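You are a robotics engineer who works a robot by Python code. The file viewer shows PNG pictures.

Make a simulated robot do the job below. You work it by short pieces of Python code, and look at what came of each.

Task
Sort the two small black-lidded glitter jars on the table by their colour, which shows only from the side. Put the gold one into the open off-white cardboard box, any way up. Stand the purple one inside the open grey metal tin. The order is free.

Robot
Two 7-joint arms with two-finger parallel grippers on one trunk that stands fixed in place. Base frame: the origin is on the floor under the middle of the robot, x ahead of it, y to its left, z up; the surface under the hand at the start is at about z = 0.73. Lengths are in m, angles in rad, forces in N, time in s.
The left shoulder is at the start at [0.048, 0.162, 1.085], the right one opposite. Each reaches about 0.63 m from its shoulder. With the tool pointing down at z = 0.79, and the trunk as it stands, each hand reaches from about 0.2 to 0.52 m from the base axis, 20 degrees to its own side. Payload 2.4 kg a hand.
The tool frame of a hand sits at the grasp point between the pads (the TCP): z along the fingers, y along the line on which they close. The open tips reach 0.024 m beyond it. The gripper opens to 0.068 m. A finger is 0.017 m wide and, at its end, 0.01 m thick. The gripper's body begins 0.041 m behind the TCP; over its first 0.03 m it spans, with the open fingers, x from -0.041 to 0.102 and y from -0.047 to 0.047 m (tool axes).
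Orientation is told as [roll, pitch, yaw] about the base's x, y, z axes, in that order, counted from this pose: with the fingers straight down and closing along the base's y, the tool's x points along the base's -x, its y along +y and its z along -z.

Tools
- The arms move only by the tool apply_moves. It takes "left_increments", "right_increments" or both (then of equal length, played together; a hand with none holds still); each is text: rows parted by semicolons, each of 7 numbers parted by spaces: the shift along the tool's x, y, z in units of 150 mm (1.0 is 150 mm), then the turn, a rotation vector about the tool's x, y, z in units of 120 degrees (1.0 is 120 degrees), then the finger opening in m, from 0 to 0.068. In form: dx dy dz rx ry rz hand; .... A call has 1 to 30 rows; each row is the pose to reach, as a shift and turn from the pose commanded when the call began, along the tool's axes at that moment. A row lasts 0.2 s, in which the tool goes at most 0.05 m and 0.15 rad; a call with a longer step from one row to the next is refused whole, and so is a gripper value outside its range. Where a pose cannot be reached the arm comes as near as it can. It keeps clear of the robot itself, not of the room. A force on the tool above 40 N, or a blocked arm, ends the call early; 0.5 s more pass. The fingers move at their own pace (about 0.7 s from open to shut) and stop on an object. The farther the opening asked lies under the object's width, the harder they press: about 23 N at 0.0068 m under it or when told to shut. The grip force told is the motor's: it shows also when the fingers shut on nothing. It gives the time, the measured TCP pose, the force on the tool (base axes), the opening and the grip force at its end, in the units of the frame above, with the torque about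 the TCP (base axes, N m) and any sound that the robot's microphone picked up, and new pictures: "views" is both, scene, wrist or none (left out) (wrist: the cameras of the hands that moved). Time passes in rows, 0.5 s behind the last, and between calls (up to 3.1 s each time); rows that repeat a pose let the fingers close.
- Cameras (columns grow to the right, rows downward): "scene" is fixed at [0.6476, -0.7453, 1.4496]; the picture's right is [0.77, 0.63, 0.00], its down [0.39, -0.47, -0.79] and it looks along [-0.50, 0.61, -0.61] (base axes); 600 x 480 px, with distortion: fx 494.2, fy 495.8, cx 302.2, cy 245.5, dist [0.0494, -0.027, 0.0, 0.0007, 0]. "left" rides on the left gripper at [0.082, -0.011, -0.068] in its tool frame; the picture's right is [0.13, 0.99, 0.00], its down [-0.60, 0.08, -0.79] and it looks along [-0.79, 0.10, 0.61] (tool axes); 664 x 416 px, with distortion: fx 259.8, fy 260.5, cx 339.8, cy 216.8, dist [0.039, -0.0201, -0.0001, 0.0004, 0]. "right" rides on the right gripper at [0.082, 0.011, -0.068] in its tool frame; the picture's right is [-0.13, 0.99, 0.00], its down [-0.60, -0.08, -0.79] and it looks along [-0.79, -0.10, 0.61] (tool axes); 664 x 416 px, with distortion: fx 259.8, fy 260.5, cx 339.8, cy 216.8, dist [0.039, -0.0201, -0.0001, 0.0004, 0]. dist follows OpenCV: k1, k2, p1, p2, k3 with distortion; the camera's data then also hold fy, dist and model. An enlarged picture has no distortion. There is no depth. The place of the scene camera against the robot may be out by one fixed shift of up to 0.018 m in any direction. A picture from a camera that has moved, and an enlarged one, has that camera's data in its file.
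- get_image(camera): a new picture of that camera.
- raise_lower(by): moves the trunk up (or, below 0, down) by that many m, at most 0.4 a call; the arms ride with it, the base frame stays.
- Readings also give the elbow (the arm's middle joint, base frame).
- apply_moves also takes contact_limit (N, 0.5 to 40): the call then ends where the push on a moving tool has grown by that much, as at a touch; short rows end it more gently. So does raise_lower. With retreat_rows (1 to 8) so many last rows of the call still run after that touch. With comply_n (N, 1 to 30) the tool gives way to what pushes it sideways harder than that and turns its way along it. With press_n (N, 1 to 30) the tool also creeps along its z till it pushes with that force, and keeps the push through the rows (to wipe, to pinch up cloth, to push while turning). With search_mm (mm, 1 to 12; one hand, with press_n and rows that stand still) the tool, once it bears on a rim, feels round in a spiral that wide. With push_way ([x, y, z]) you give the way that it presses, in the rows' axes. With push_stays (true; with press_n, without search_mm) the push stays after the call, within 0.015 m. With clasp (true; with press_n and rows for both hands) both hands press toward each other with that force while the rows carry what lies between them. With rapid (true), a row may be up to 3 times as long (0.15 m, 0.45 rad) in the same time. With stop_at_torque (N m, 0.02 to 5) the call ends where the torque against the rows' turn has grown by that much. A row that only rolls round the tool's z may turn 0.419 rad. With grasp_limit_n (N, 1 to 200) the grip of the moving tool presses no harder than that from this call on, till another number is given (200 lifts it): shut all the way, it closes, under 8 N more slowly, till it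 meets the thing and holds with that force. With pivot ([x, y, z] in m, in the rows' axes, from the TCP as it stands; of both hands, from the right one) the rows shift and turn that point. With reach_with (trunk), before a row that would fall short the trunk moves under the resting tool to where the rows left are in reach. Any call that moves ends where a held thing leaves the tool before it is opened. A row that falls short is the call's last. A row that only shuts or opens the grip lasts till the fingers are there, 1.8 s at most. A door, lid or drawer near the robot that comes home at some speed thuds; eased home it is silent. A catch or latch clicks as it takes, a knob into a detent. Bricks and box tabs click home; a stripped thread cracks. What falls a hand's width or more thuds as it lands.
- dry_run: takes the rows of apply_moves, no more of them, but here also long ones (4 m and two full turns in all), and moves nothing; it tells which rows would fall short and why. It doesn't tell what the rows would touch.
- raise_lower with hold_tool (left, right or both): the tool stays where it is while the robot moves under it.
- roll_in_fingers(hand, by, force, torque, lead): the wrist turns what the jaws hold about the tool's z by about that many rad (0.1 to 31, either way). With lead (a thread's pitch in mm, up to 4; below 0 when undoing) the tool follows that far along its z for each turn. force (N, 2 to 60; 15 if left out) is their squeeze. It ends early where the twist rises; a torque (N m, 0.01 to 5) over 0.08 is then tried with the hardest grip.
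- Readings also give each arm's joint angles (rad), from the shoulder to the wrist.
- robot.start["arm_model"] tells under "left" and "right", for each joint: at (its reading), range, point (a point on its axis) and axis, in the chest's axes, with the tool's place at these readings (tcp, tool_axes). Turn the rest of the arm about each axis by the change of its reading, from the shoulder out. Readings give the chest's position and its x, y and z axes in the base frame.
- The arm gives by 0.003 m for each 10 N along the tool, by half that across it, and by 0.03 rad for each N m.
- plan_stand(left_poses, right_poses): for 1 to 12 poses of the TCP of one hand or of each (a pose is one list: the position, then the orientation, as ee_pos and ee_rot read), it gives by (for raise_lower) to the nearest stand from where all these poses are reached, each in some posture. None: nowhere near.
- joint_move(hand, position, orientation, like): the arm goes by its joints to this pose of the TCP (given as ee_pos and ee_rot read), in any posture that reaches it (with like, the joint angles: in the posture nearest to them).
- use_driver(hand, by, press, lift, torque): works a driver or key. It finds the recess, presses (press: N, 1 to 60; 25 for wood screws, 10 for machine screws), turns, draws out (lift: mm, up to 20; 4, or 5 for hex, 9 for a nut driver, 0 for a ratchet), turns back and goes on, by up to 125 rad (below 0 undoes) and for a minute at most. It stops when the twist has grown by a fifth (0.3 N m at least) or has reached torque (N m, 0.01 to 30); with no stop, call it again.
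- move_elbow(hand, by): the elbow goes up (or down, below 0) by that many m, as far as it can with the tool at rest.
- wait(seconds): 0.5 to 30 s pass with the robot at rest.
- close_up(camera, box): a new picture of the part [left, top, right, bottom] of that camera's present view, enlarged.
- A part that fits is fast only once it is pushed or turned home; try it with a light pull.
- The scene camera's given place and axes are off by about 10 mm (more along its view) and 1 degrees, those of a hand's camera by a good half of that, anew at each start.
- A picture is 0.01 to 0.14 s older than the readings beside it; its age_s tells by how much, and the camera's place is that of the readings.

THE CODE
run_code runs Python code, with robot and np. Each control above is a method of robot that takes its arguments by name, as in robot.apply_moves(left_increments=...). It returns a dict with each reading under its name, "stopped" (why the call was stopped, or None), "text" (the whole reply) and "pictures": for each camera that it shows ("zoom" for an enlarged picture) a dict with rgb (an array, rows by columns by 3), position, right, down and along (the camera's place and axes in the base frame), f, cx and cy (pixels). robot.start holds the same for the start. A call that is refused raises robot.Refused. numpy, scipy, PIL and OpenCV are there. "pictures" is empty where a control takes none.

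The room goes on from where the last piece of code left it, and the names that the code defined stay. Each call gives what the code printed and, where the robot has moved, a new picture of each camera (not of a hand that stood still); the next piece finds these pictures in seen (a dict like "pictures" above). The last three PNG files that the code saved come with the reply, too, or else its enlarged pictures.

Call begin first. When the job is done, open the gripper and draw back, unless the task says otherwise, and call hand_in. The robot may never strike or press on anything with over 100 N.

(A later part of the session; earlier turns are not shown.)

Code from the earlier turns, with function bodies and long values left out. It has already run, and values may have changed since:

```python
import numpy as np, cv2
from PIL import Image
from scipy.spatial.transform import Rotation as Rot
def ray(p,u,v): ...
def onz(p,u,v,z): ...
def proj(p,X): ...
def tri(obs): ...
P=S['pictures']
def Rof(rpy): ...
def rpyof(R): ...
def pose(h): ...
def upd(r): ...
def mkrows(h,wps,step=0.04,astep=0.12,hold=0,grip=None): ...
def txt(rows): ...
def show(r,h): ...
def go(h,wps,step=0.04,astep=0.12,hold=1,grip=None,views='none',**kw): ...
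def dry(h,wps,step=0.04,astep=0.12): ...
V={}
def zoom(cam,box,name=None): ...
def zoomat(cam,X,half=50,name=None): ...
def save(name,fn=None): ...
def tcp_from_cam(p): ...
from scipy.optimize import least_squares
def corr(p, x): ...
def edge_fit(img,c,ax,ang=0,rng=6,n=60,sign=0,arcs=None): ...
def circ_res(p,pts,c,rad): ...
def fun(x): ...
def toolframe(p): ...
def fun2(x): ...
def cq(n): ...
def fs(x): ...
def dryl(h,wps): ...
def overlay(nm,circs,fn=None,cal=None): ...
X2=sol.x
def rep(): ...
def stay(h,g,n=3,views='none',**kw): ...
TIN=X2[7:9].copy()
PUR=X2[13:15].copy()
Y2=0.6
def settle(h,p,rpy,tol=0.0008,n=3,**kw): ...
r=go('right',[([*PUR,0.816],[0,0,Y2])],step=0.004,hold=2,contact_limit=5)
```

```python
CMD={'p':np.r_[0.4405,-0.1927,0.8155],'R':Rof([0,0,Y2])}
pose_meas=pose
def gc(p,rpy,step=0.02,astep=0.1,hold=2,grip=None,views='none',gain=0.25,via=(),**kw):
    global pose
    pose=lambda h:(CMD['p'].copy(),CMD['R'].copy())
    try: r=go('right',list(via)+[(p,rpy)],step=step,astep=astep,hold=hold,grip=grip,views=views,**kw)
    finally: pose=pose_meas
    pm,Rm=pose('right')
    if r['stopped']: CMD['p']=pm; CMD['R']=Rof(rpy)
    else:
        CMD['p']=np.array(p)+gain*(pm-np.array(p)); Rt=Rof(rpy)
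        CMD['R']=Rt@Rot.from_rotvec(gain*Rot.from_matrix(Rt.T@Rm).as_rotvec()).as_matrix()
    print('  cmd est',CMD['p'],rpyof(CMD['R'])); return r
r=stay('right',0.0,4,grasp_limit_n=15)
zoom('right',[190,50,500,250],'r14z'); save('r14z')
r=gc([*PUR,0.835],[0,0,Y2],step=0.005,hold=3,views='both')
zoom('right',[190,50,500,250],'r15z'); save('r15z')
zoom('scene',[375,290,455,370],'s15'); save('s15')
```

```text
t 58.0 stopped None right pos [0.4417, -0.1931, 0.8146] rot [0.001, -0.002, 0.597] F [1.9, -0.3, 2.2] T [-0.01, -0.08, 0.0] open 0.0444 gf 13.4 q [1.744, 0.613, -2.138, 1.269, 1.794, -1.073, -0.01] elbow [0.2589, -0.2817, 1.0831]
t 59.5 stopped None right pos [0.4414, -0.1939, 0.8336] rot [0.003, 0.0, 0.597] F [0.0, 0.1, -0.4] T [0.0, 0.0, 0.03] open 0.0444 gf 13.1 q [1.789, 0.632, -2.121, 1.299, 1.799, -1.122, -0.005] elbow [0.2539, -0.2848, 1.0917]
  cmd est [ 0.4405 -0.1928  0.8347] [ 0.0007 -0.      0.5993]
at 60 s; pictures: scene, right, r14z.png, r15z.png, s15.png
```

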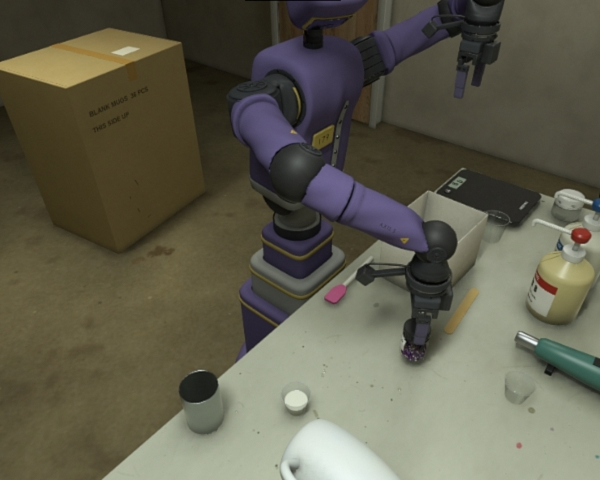

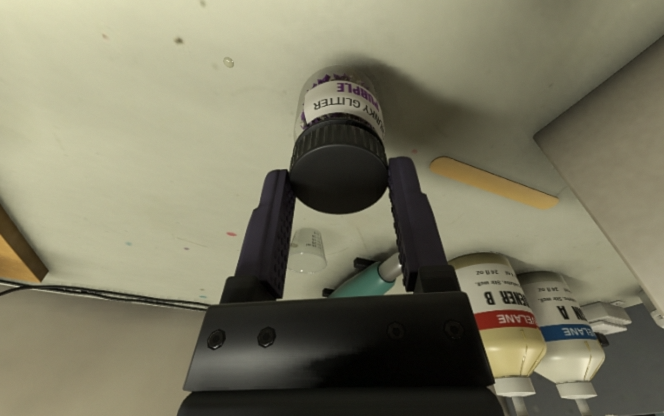

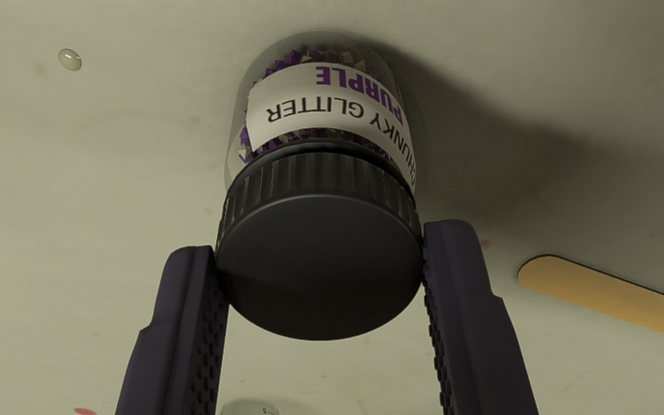

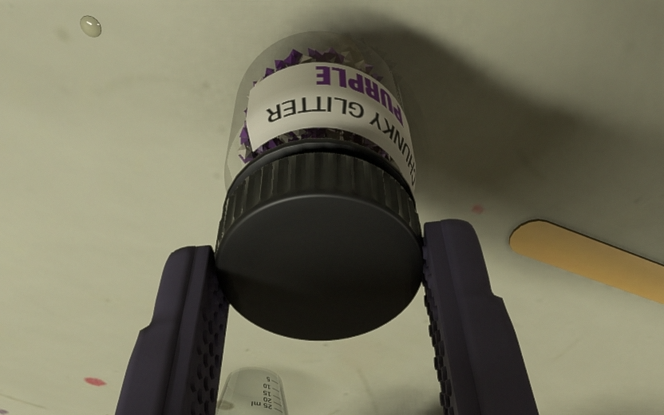

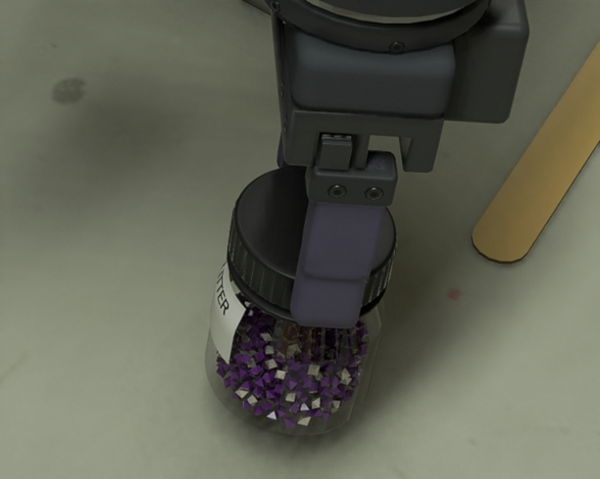

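```python
r=gc([*TIN,0.93],[0,0,Y2],step=0.022,hold=2,via=[([*PUR,0.93],[0,0,Y2]),([0.29,-0.38,0.93],[0,0,Y2])])
r=gc([*TIN,0.912],[0,0,Y2],step=0.006,hold=3,views='both')
V['r16']=r['pictures']['right']
zoom('right',[215,0,465,160],'r16z')
pm,_=pose('right')
overlay('r16z',[([*TIN,X2[9]],X2[10]),([*TIN,X2[6]],X2[10])])
zoom('scene',[145,325,265,445],'s16'); save('s16')
```

```text
t 65.3 stopped None right pos [0.2464, -0.5092, 0.9297] rot [0.003, 0.0, 0.597] F [0.1, 0.5, 0.7] T [-0.01, 0.02, 0.0] open 0.0444 gf 13.2 q [2.189, 1.698, -1.951, 1.311, 1.482, -1.67, -0.976] elbow [0.0466, -0.4028, 1.0778]
  cmd est [ 0.2454 -0.5087  0.9299] [ 0.0007 -0.      0.5993]
t 66.6 stopped None right pos [0.2459, -0.5081, 0.9113] rot [0.003, -0.002, 0.597] F [-0.3, 0.5, -0.8] T [0.01, 0.03, -0.02] open 0.0444 gf 13.5 q [2.15, 1.698, -1.972, 1.311, 1.503, -1.611, -0.974] elbow [0.0468, -0.4038, 1.0727]
  cmd est [ 0.2453 -0.5084  0.9118] [ 0.0007 -0.0005  0.5993]
at 67 s; pictures: scene, right, r16z_ov.png, s16.png
```

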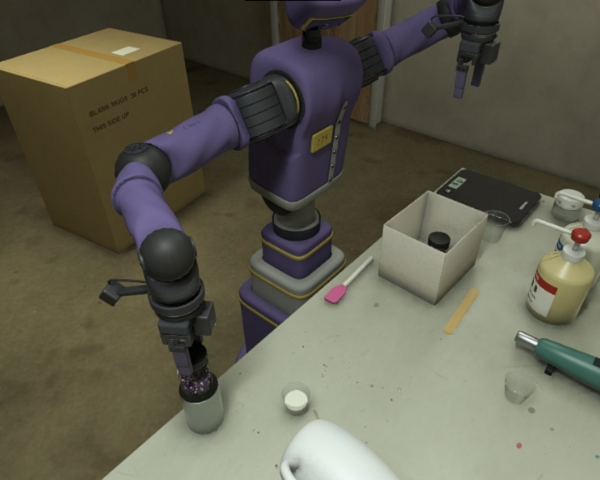

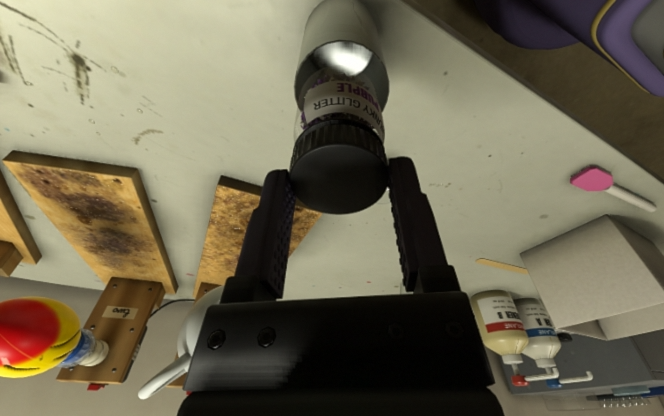

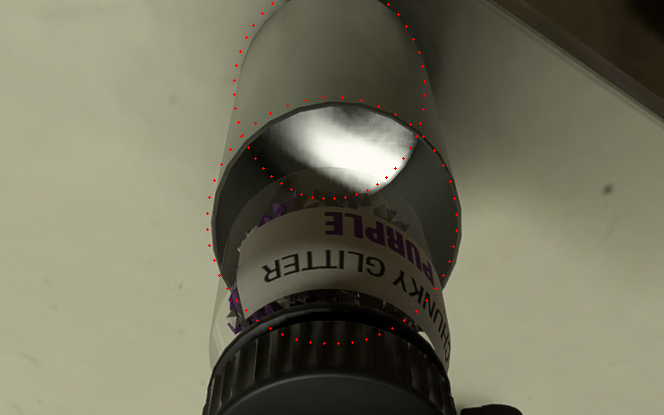

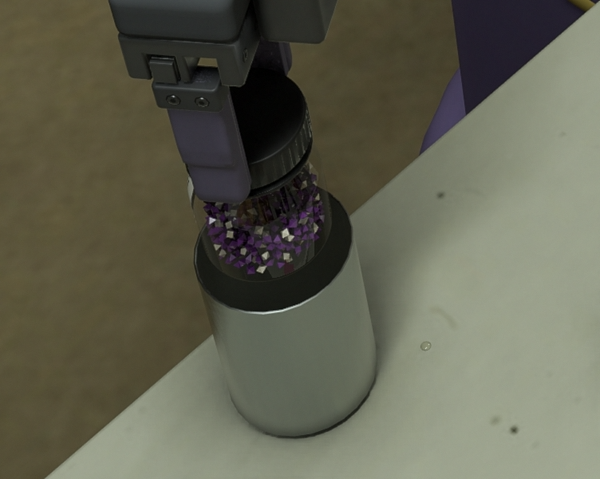

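```python
def fitc(nm,pts,rad,z=None,c0=None):
    Q=cq(nm); pp,RR=toolframe(V[nm])
    def f(x):
        c=np.r_[x[:2],x[2] if z is None else z]; return circ_res(Q,pts,c,rad)/0.001
    s=least_squares(f,np.array(c0,float),loss='soft_l1',x_scale=.01); c=np.r_[s.x[:2],s.x[2] if z is None else z]
    return c,RR.T@(c-pp),np.std(s.fun)
e=edge_fit(V['r15z']['rgb'],(319,268),(103,72),-0.1,rng=5,sign=1,arcs=[(40,150)])
e=np.vstack([e,[[330,193],[280,201],[380,203],[240,227],[410,226]]])
print('lid',fitc('r15z',e,0.0218,c0=[*PUR,0.818]), fitc('r15z',e,0.0218,z=0.8184,c0=[*PUR,0.818]))
e2=np.array([[212,215],[222,172],[250,137],[290,112],[335,102],[380,108],[420,133],[448,170],[461,215],[458,255],[215,258]])
print('rim',fitc('r16z',e2,X2[10],z=X2[9],c0=[*TIN,0.816]),fitc('r16z',e2,X2[10],c0=[*TIN,0.816]))
r=gc([*TIN,0.902],[0,0,Y2],step=0.003,hold=2,views='both',contact_limit=2.5)
zoom('right',[215,0,465,160],'r17z'); save('r17z')
zoom('scene',[155,340,255,440],'s17'); save('s17')
```

```text
lid (array([ 0.4403, -0.1944,  0.8176]), array([0.0012, 0.0001, 0.0165]), np.float64(0.2839580341703947)) (array([ 0.4394, -0.1949,  0.8184]), array([0.0022, 0.0002, 0.0157]), np.float64(0.30970131303706766))
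rim (array([ 0.2453, -0.5072,  0.8153]), array([-0.0002,  0.0018,  0.096 ]), np.float64(0.23132135595828576)) (array([ 0.2448, -0.5075,  0.8174]), array([0.0005, 0.0019, 0.094 ]), np.float64(0.14289658659255855))
t 68.0 stopped None right pos [0.2447, -0.5092, 0.9022] rot [-0.002, 0.001, 0.604] F [0.6, -0.4, -0.4] T [0.01, -0.01, 0.02] open 0.0444 gf 13.6 q [2.128, 1.705, -1.995, 1.318, 1.511, -1.566, -0.979] elbow [0.0455, -0.4018, 1.0684]
  cmd est [ 0.245  -0.5087  0.9021] [-0.0005  0.0002  0.601 ]
at 68 s; pictures: scene, right, r17z.png, s17.png
```

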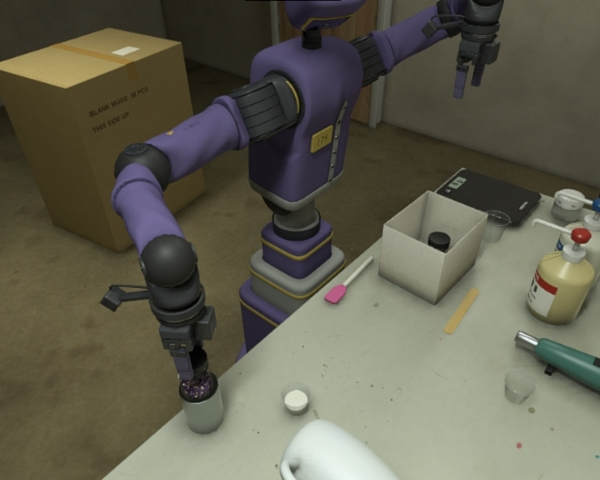

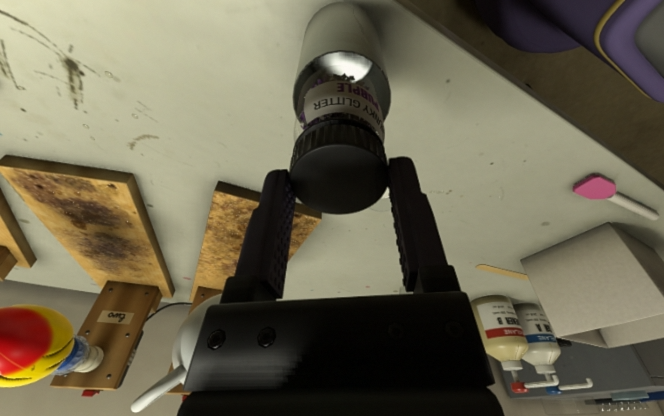

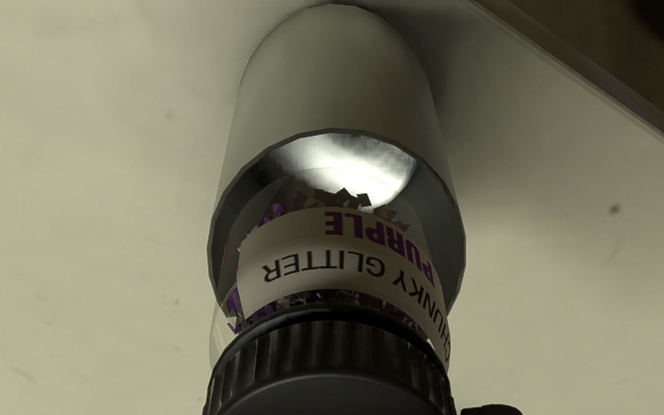

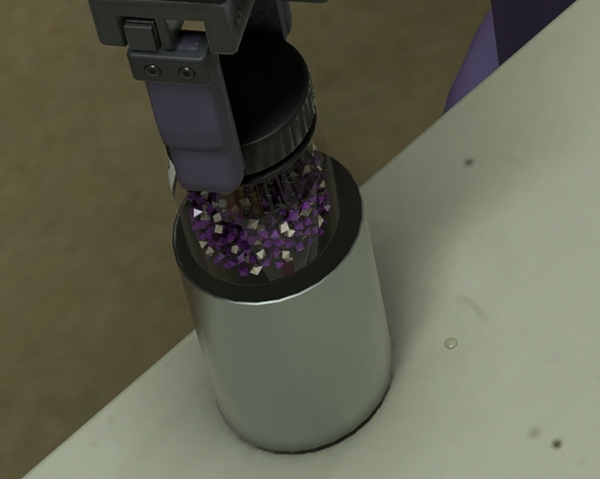

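```python
T2=TIN+np.array([0.0007,0.0020])
r=gc([*T2,0.902],[0,0,Y2],step=0.003,hold=2)
r=gc([*T2,0.88],[0,0,Y2],step=0.002,hold=2,views='both',contact_limit=2.5)
zoom('right',[215,15,465,175],'r18z'); save('r18z')
zoom('scene',[155,340,255,440],'s18'); save('s18')
```

```text
t 68.7 stopped None right pos [0.2467, -0.508, 0.9013] rot [-0.003, 0.0, 0.602] F [0.2, 0.2, -1.4] T [0.03, 0.05, -0.02] open 0.0444 gf 13.3 q [2.128, 1.705, -1.995, 1.326, 1.511, -1.566, -0.97] elbow [0.0455, -0.4018, 1.0684]
  cmd est [ 0.246  -0.5069  0.9018] [-0.0007 -0.      0.6005]
t 71.5 stopped None right pos [0.2469, -0.5055, 0.8793] rot [-0.003, -0.001, 0.602] F [-0.3, -0.4, 0.0] T [0.0, 0.0, 0.01] open 0.0444 gf 12.6 q [2.082, 1.698, -2.051, 1.323, 1.545, -1.468, -0.965] elbow [0.0455, -0.4019, 1.0696]
  cmd est [ 0.2461 -0.5063  0.8798] [-0.0007 -0.0003  0.6005]
at 72 s; pictures: scene, right, r18z.png, s18.png
```

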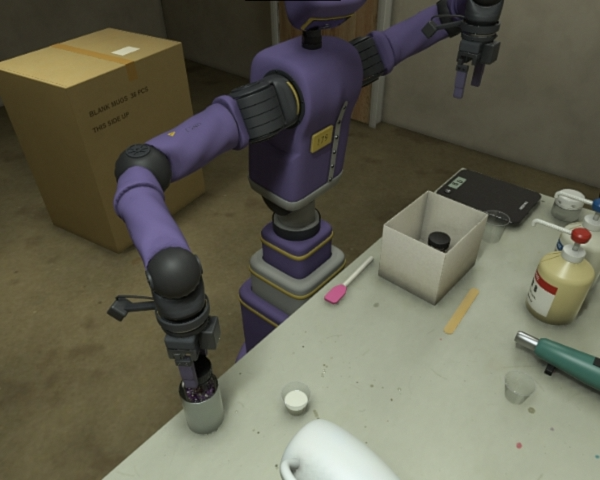

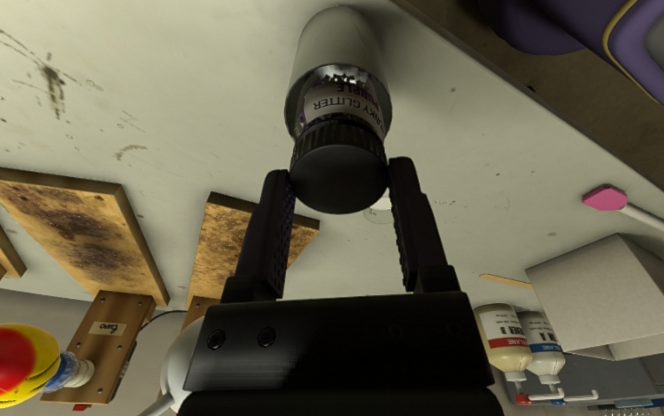

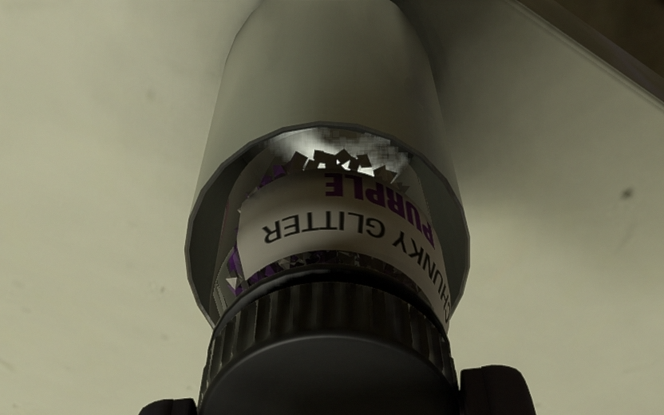

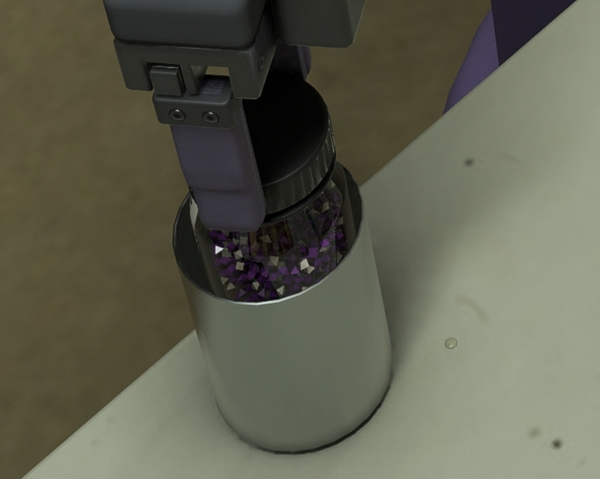

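```python
T2=np.array([0.2457,-0.5067])
r=gc([*T2,0.848],[0,0,Y2],step=0.003,hold=2,contact_limit=2.5)
if not r['stopped']:
    r=gc([*T2,0.835],[0,0,Y2],step=0.0008,hold=2,views='both',contact_limit=2.2)
zoom('right',[215,55,465,235],'r19z'); save('r19z')
zoom('scene',[155,340,255,440],'s19'); save('s19')
```

```text
t 74.3 stopped None right pos [0.2455, -0.5065, 0.8476] rot [-0.003, -0.001, 0.602] F [0.7, -0.2, -0.1] T [0.02, -0.01, 0.01] open 0.0444 gf 13.1 q [2.005, 1.663, -2.147, 1.286, 1.616, -1.311, -0.979] elbow [0.0514, -0.4, 1.0719]
  cmd est [ 0.2457 -0.5067  0.8479] [-0.0007 -0.0003  0.6005]
t 77.2 stopped stopped in row 12 (right hand): the force on the tool changed by as much as was asked; the commanded pose now lies on the row's line, as far along as the tool got right pos [0.246, -0.507, 0.8392] rot [0.001, -0.002, 0.604] F [0.2, -0.2, -0.4] T [0.02, -0.04, 0.03] open 0.0444 gf 13.1 q [1.986, 1.651, -2.175, 1.272, 1.641, -1.267, -0.986] elbow [0.0516, -0.4017, 1.0704]
  cmd est [ 0.246  -0.507   0.8392] [0.  0.  0.6]
at 77 s; pictures: scene, right, r19z.png, s19.png
```

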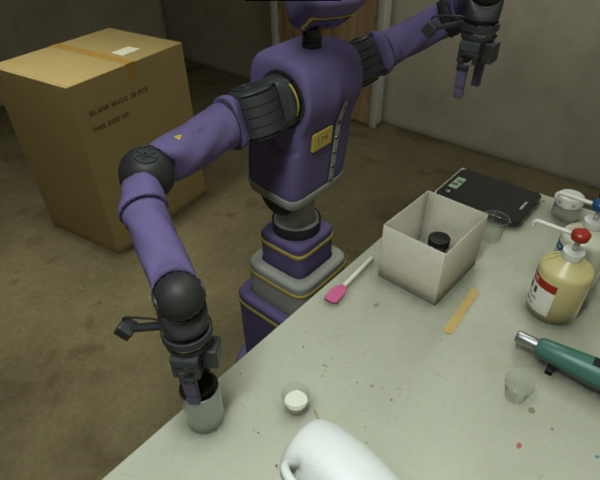

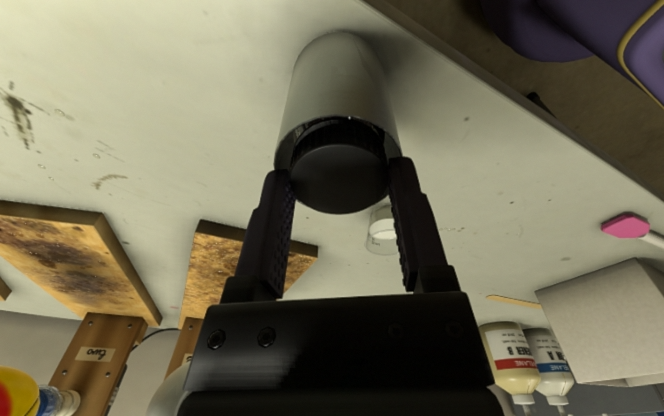

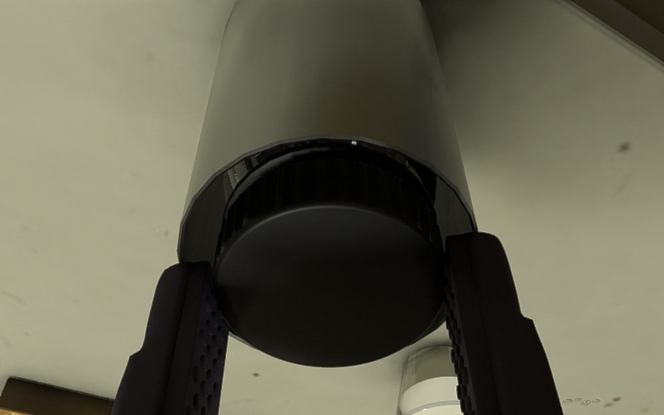

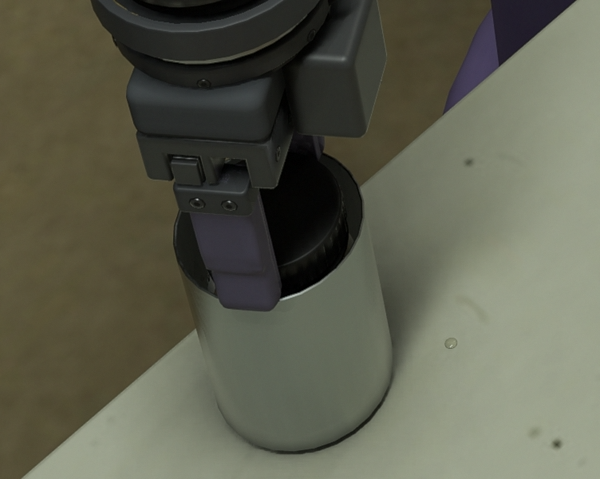

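```python
r=gc(CMD['p']+[0,0,0.0007],[0,0,Y2],hold=1)
r=stay('right',0.051,5,views='wrist'); print(r['text'])
zoom('right',[215,55,465,235],'r20z'); save('r20z')
r=gc([*T2,0.90],[0,0,Y2],step=0.01,hold=2,views='both')
zoom('right',[215,0,465,180],'r21z'); save('r21z')
zoom('scene',[155,340,255,440],'s21'); save('s21')
```

```text
t 77.9 stopped None right pos [0.2465, -0.5065, 0.8405] rot [-0.001, 0.0, 0.604] F [0.0, -0.1, -0.7] T [-0.03, -0.01, -0.01] open 0.0444 gf 13.3 q [1.988, 1.653, -2.169, 1.274, 1.635, -1.272, -0.983] elbow [0.0516, -0.4017, 1.0704]
  cmd est [ 0.2461 -0.5069  0.84  ] [-0.0002 -0.      0.601 ]
t 79.2 stopped None right pos [0.247, -0.5069, 0.8403] rot [0.001, 0.0, 0.604] F [-0.1, -0.8, 0.7] T [0.0, -0.01, 0.0] open 0.0513 gf 0.0 q [1.986, 1.646, -2.173, 1.267, 1.642, -1.271, -0.988] elbow [0.0581, -0.4027, 1.069]
time: 79.2
left_ee_pos: [0.2789, 0.222, 1.0803]
left_ee_rot: [0.002, 0.001, 0.001]
left_contact_force: [-0.5, -0.3, -0.2]
left_mean force: [0.28, -0.19, -0.08]
left_torque: [0.0, -0.02, 0.01]
left_opening: 0.0681
left_grasp_force: 0.0
left_joint angles: [2.276, 1.178, -1.527, 2.039, 2.065, -1.977, 0.969]
left_elbow: [0.1484, 0.3729, 1.149]
right_ee_pos: [0.247, -0.5069, 0.8403]
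right_ee_rot: [0.001, 0.0, 0.604]
right_contact_force: [-0.1, -0.8, 0.7]
right_mean force: [0.04, -0.18, -0.18]
right_torque: [0.0, -0.01, 0.0]
right_opening: 0.0513
right_grasp_force: 0.0
right_joint angles: [1.986, 1.646, -2.173, 1.267, 1.642, -1.271, -0.988]
right_elbow: [0.0581, -0.4027, 1.069]
right joints allow a turn about the tool's z of: [3.84, -1.92]
trunk travel left (down, up): [-0.298, 0.551]
chest position: [0.0329, -0.0001, 1.085]
chest axes: [[0.9929, 0.0001, -0.1187], [0.0, 1.0, 0.0012], [0.1187, -0.0012, 0.9929]]
t 81.0 stopped None right pos [0.2454, -0.5072, 0.8985] rot [0.001, 0.0, 0.604] F [-0.3, 0.1, -0.1] T [0.02, 0.03, 0.01] open 0.0513 gf 0.0 q [2.063, 1.702, -1.951, 1.326, 1.527, -1.548, -0.969] elbow [0.045, -0.4052, 1.0709]
  cmd est [ 0.2456 -0.5068  0.8996] [0.0002 0.     0.601 ]
at 81 s; pictures: scene, right, r20z.png, r21z.png, s21.png
```

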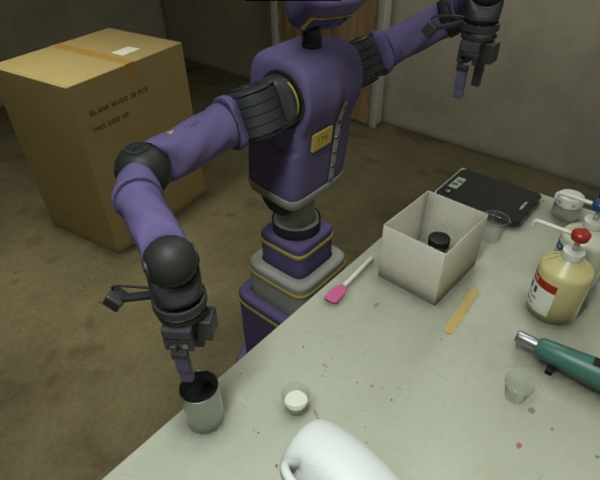

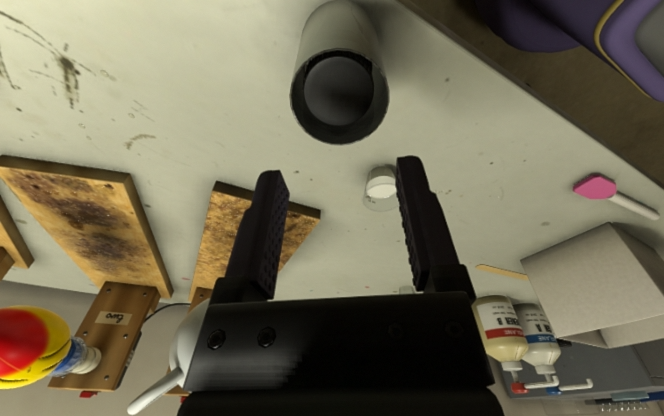

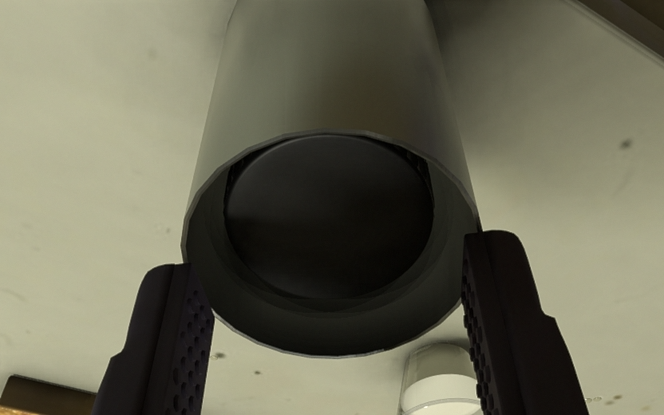

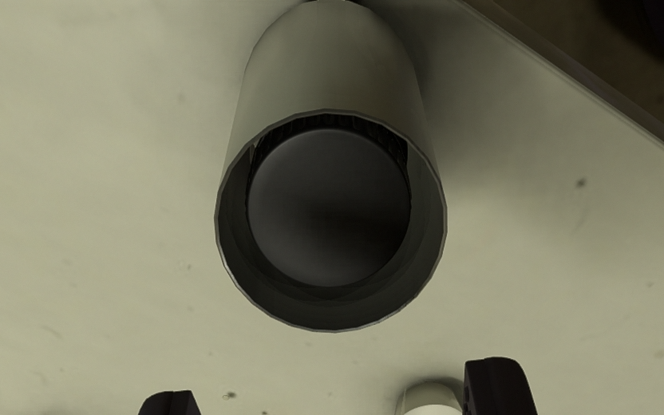

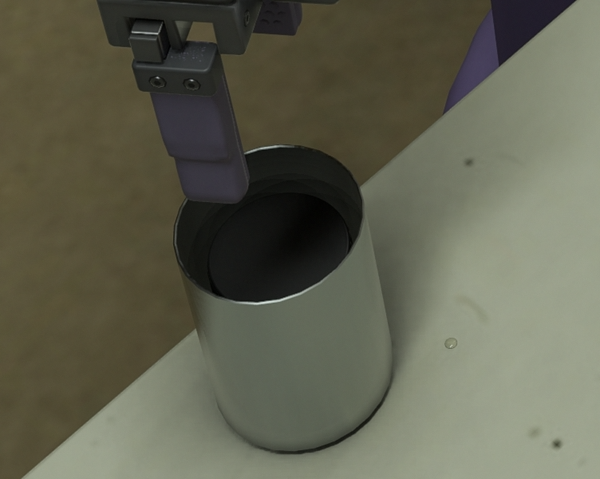

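```python
e=np.array([[248,205],[258,165],[290,136],[328,128],[370,140],[400,170],[410,208],[398,250],[365,279],[328,286],[288,276],[258,245]])
print('lid in tin',fitc('r21z',e,0.0218,c0=[*TIN,0.80]))
r=gc([0.30,-0.33,1.02],[0,0,0.3],step=0.03,hold=2,grip=0.068,via=[([*T2,0.96],[0,0,Y2])],views='both')
w=upd(robot.wait(seconds=2))
sc=robot.get_image(camera='scene')['pictures']['scene']['rgb']
Image.fromarray(np.hstack([P['scene']['rgb'],sc])).save('cmp.png')
zoom('scene',[350,170,530,330],'sb'); save('sb')
zoom('scene',[150,340,330,460],'st'); save('st')
```

```text
lid in tin (array([ 0.2466, -0.5068,  0.8035]), array([-0.0002, -0.0001,  0.0959]), np.float64(0.2019361097388465))
t 83.5 stopped None right pos [0.2983, -0.3301, 1.0218] rot [0.001, -0.006, 0.295] F [-0.3, -0.3, -0.7] T [0.0, 0.0, 0.02] open 0.0682 gf 0.1 q [2.121, 1.452, -1.602, 1.878, 1.745, -1.927, 0.161] elbow [0.0993, -0.3966, 1.1058]
  cmd est [ 0.2996 -0.33    1.0205] [ 0.0002 -0.0015  0.2988]
at 86 s; pictures: scene, right, cmp.png, sb.png, st.png
```

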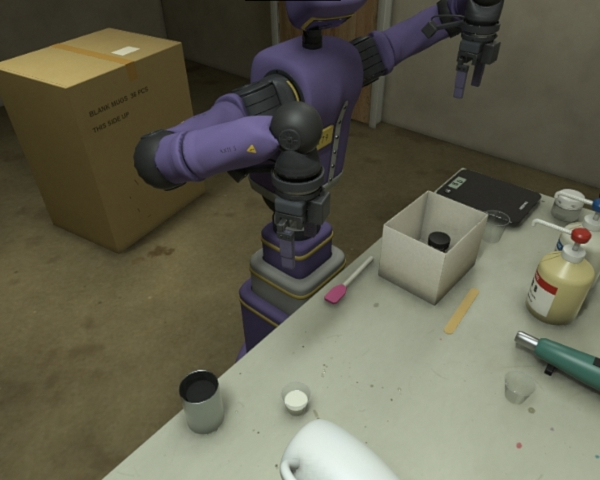

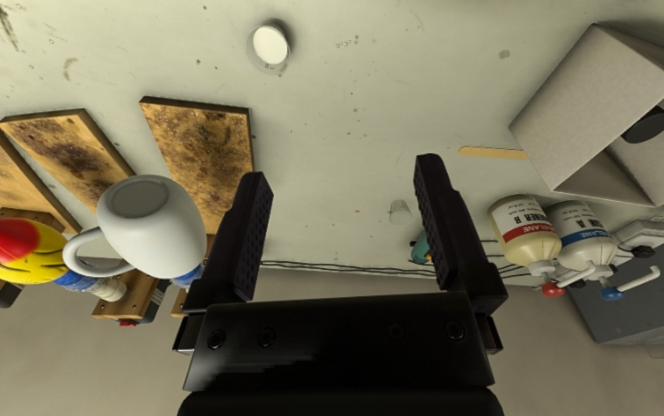

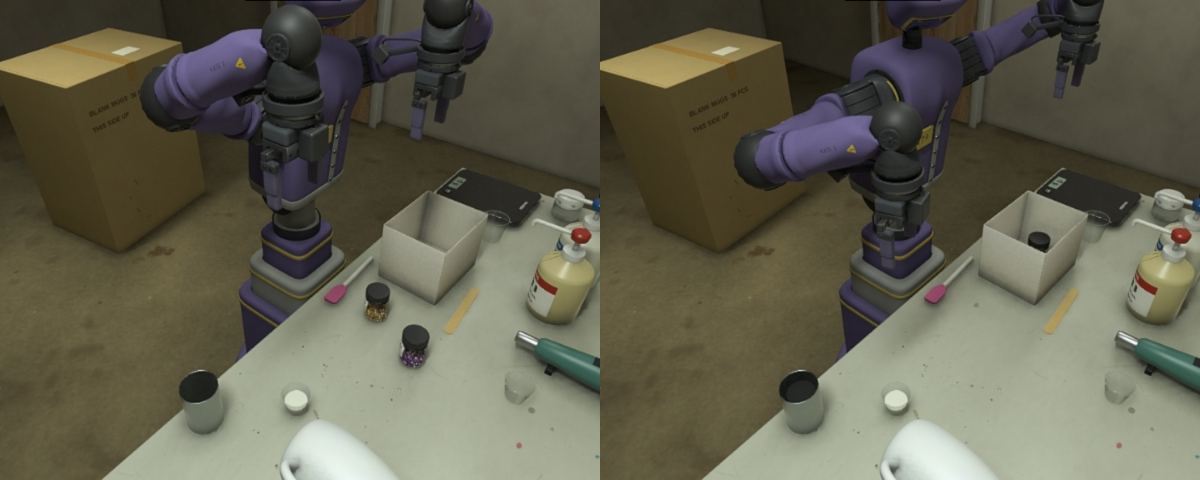

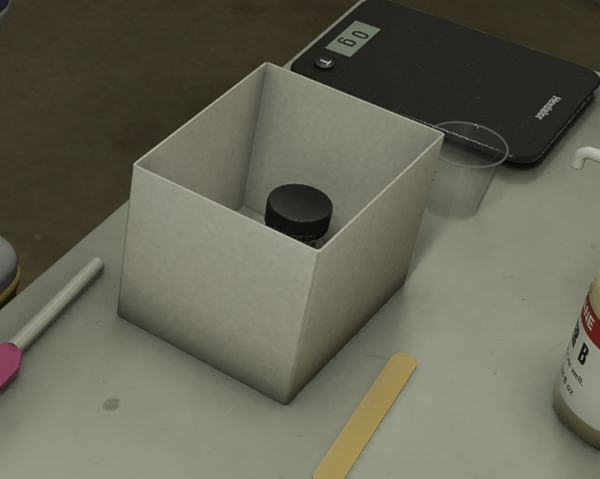

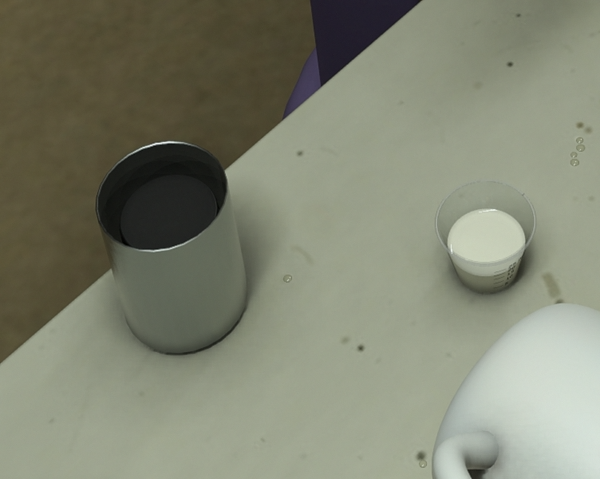

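Request:
hand_in()

```text
Handed in.
```

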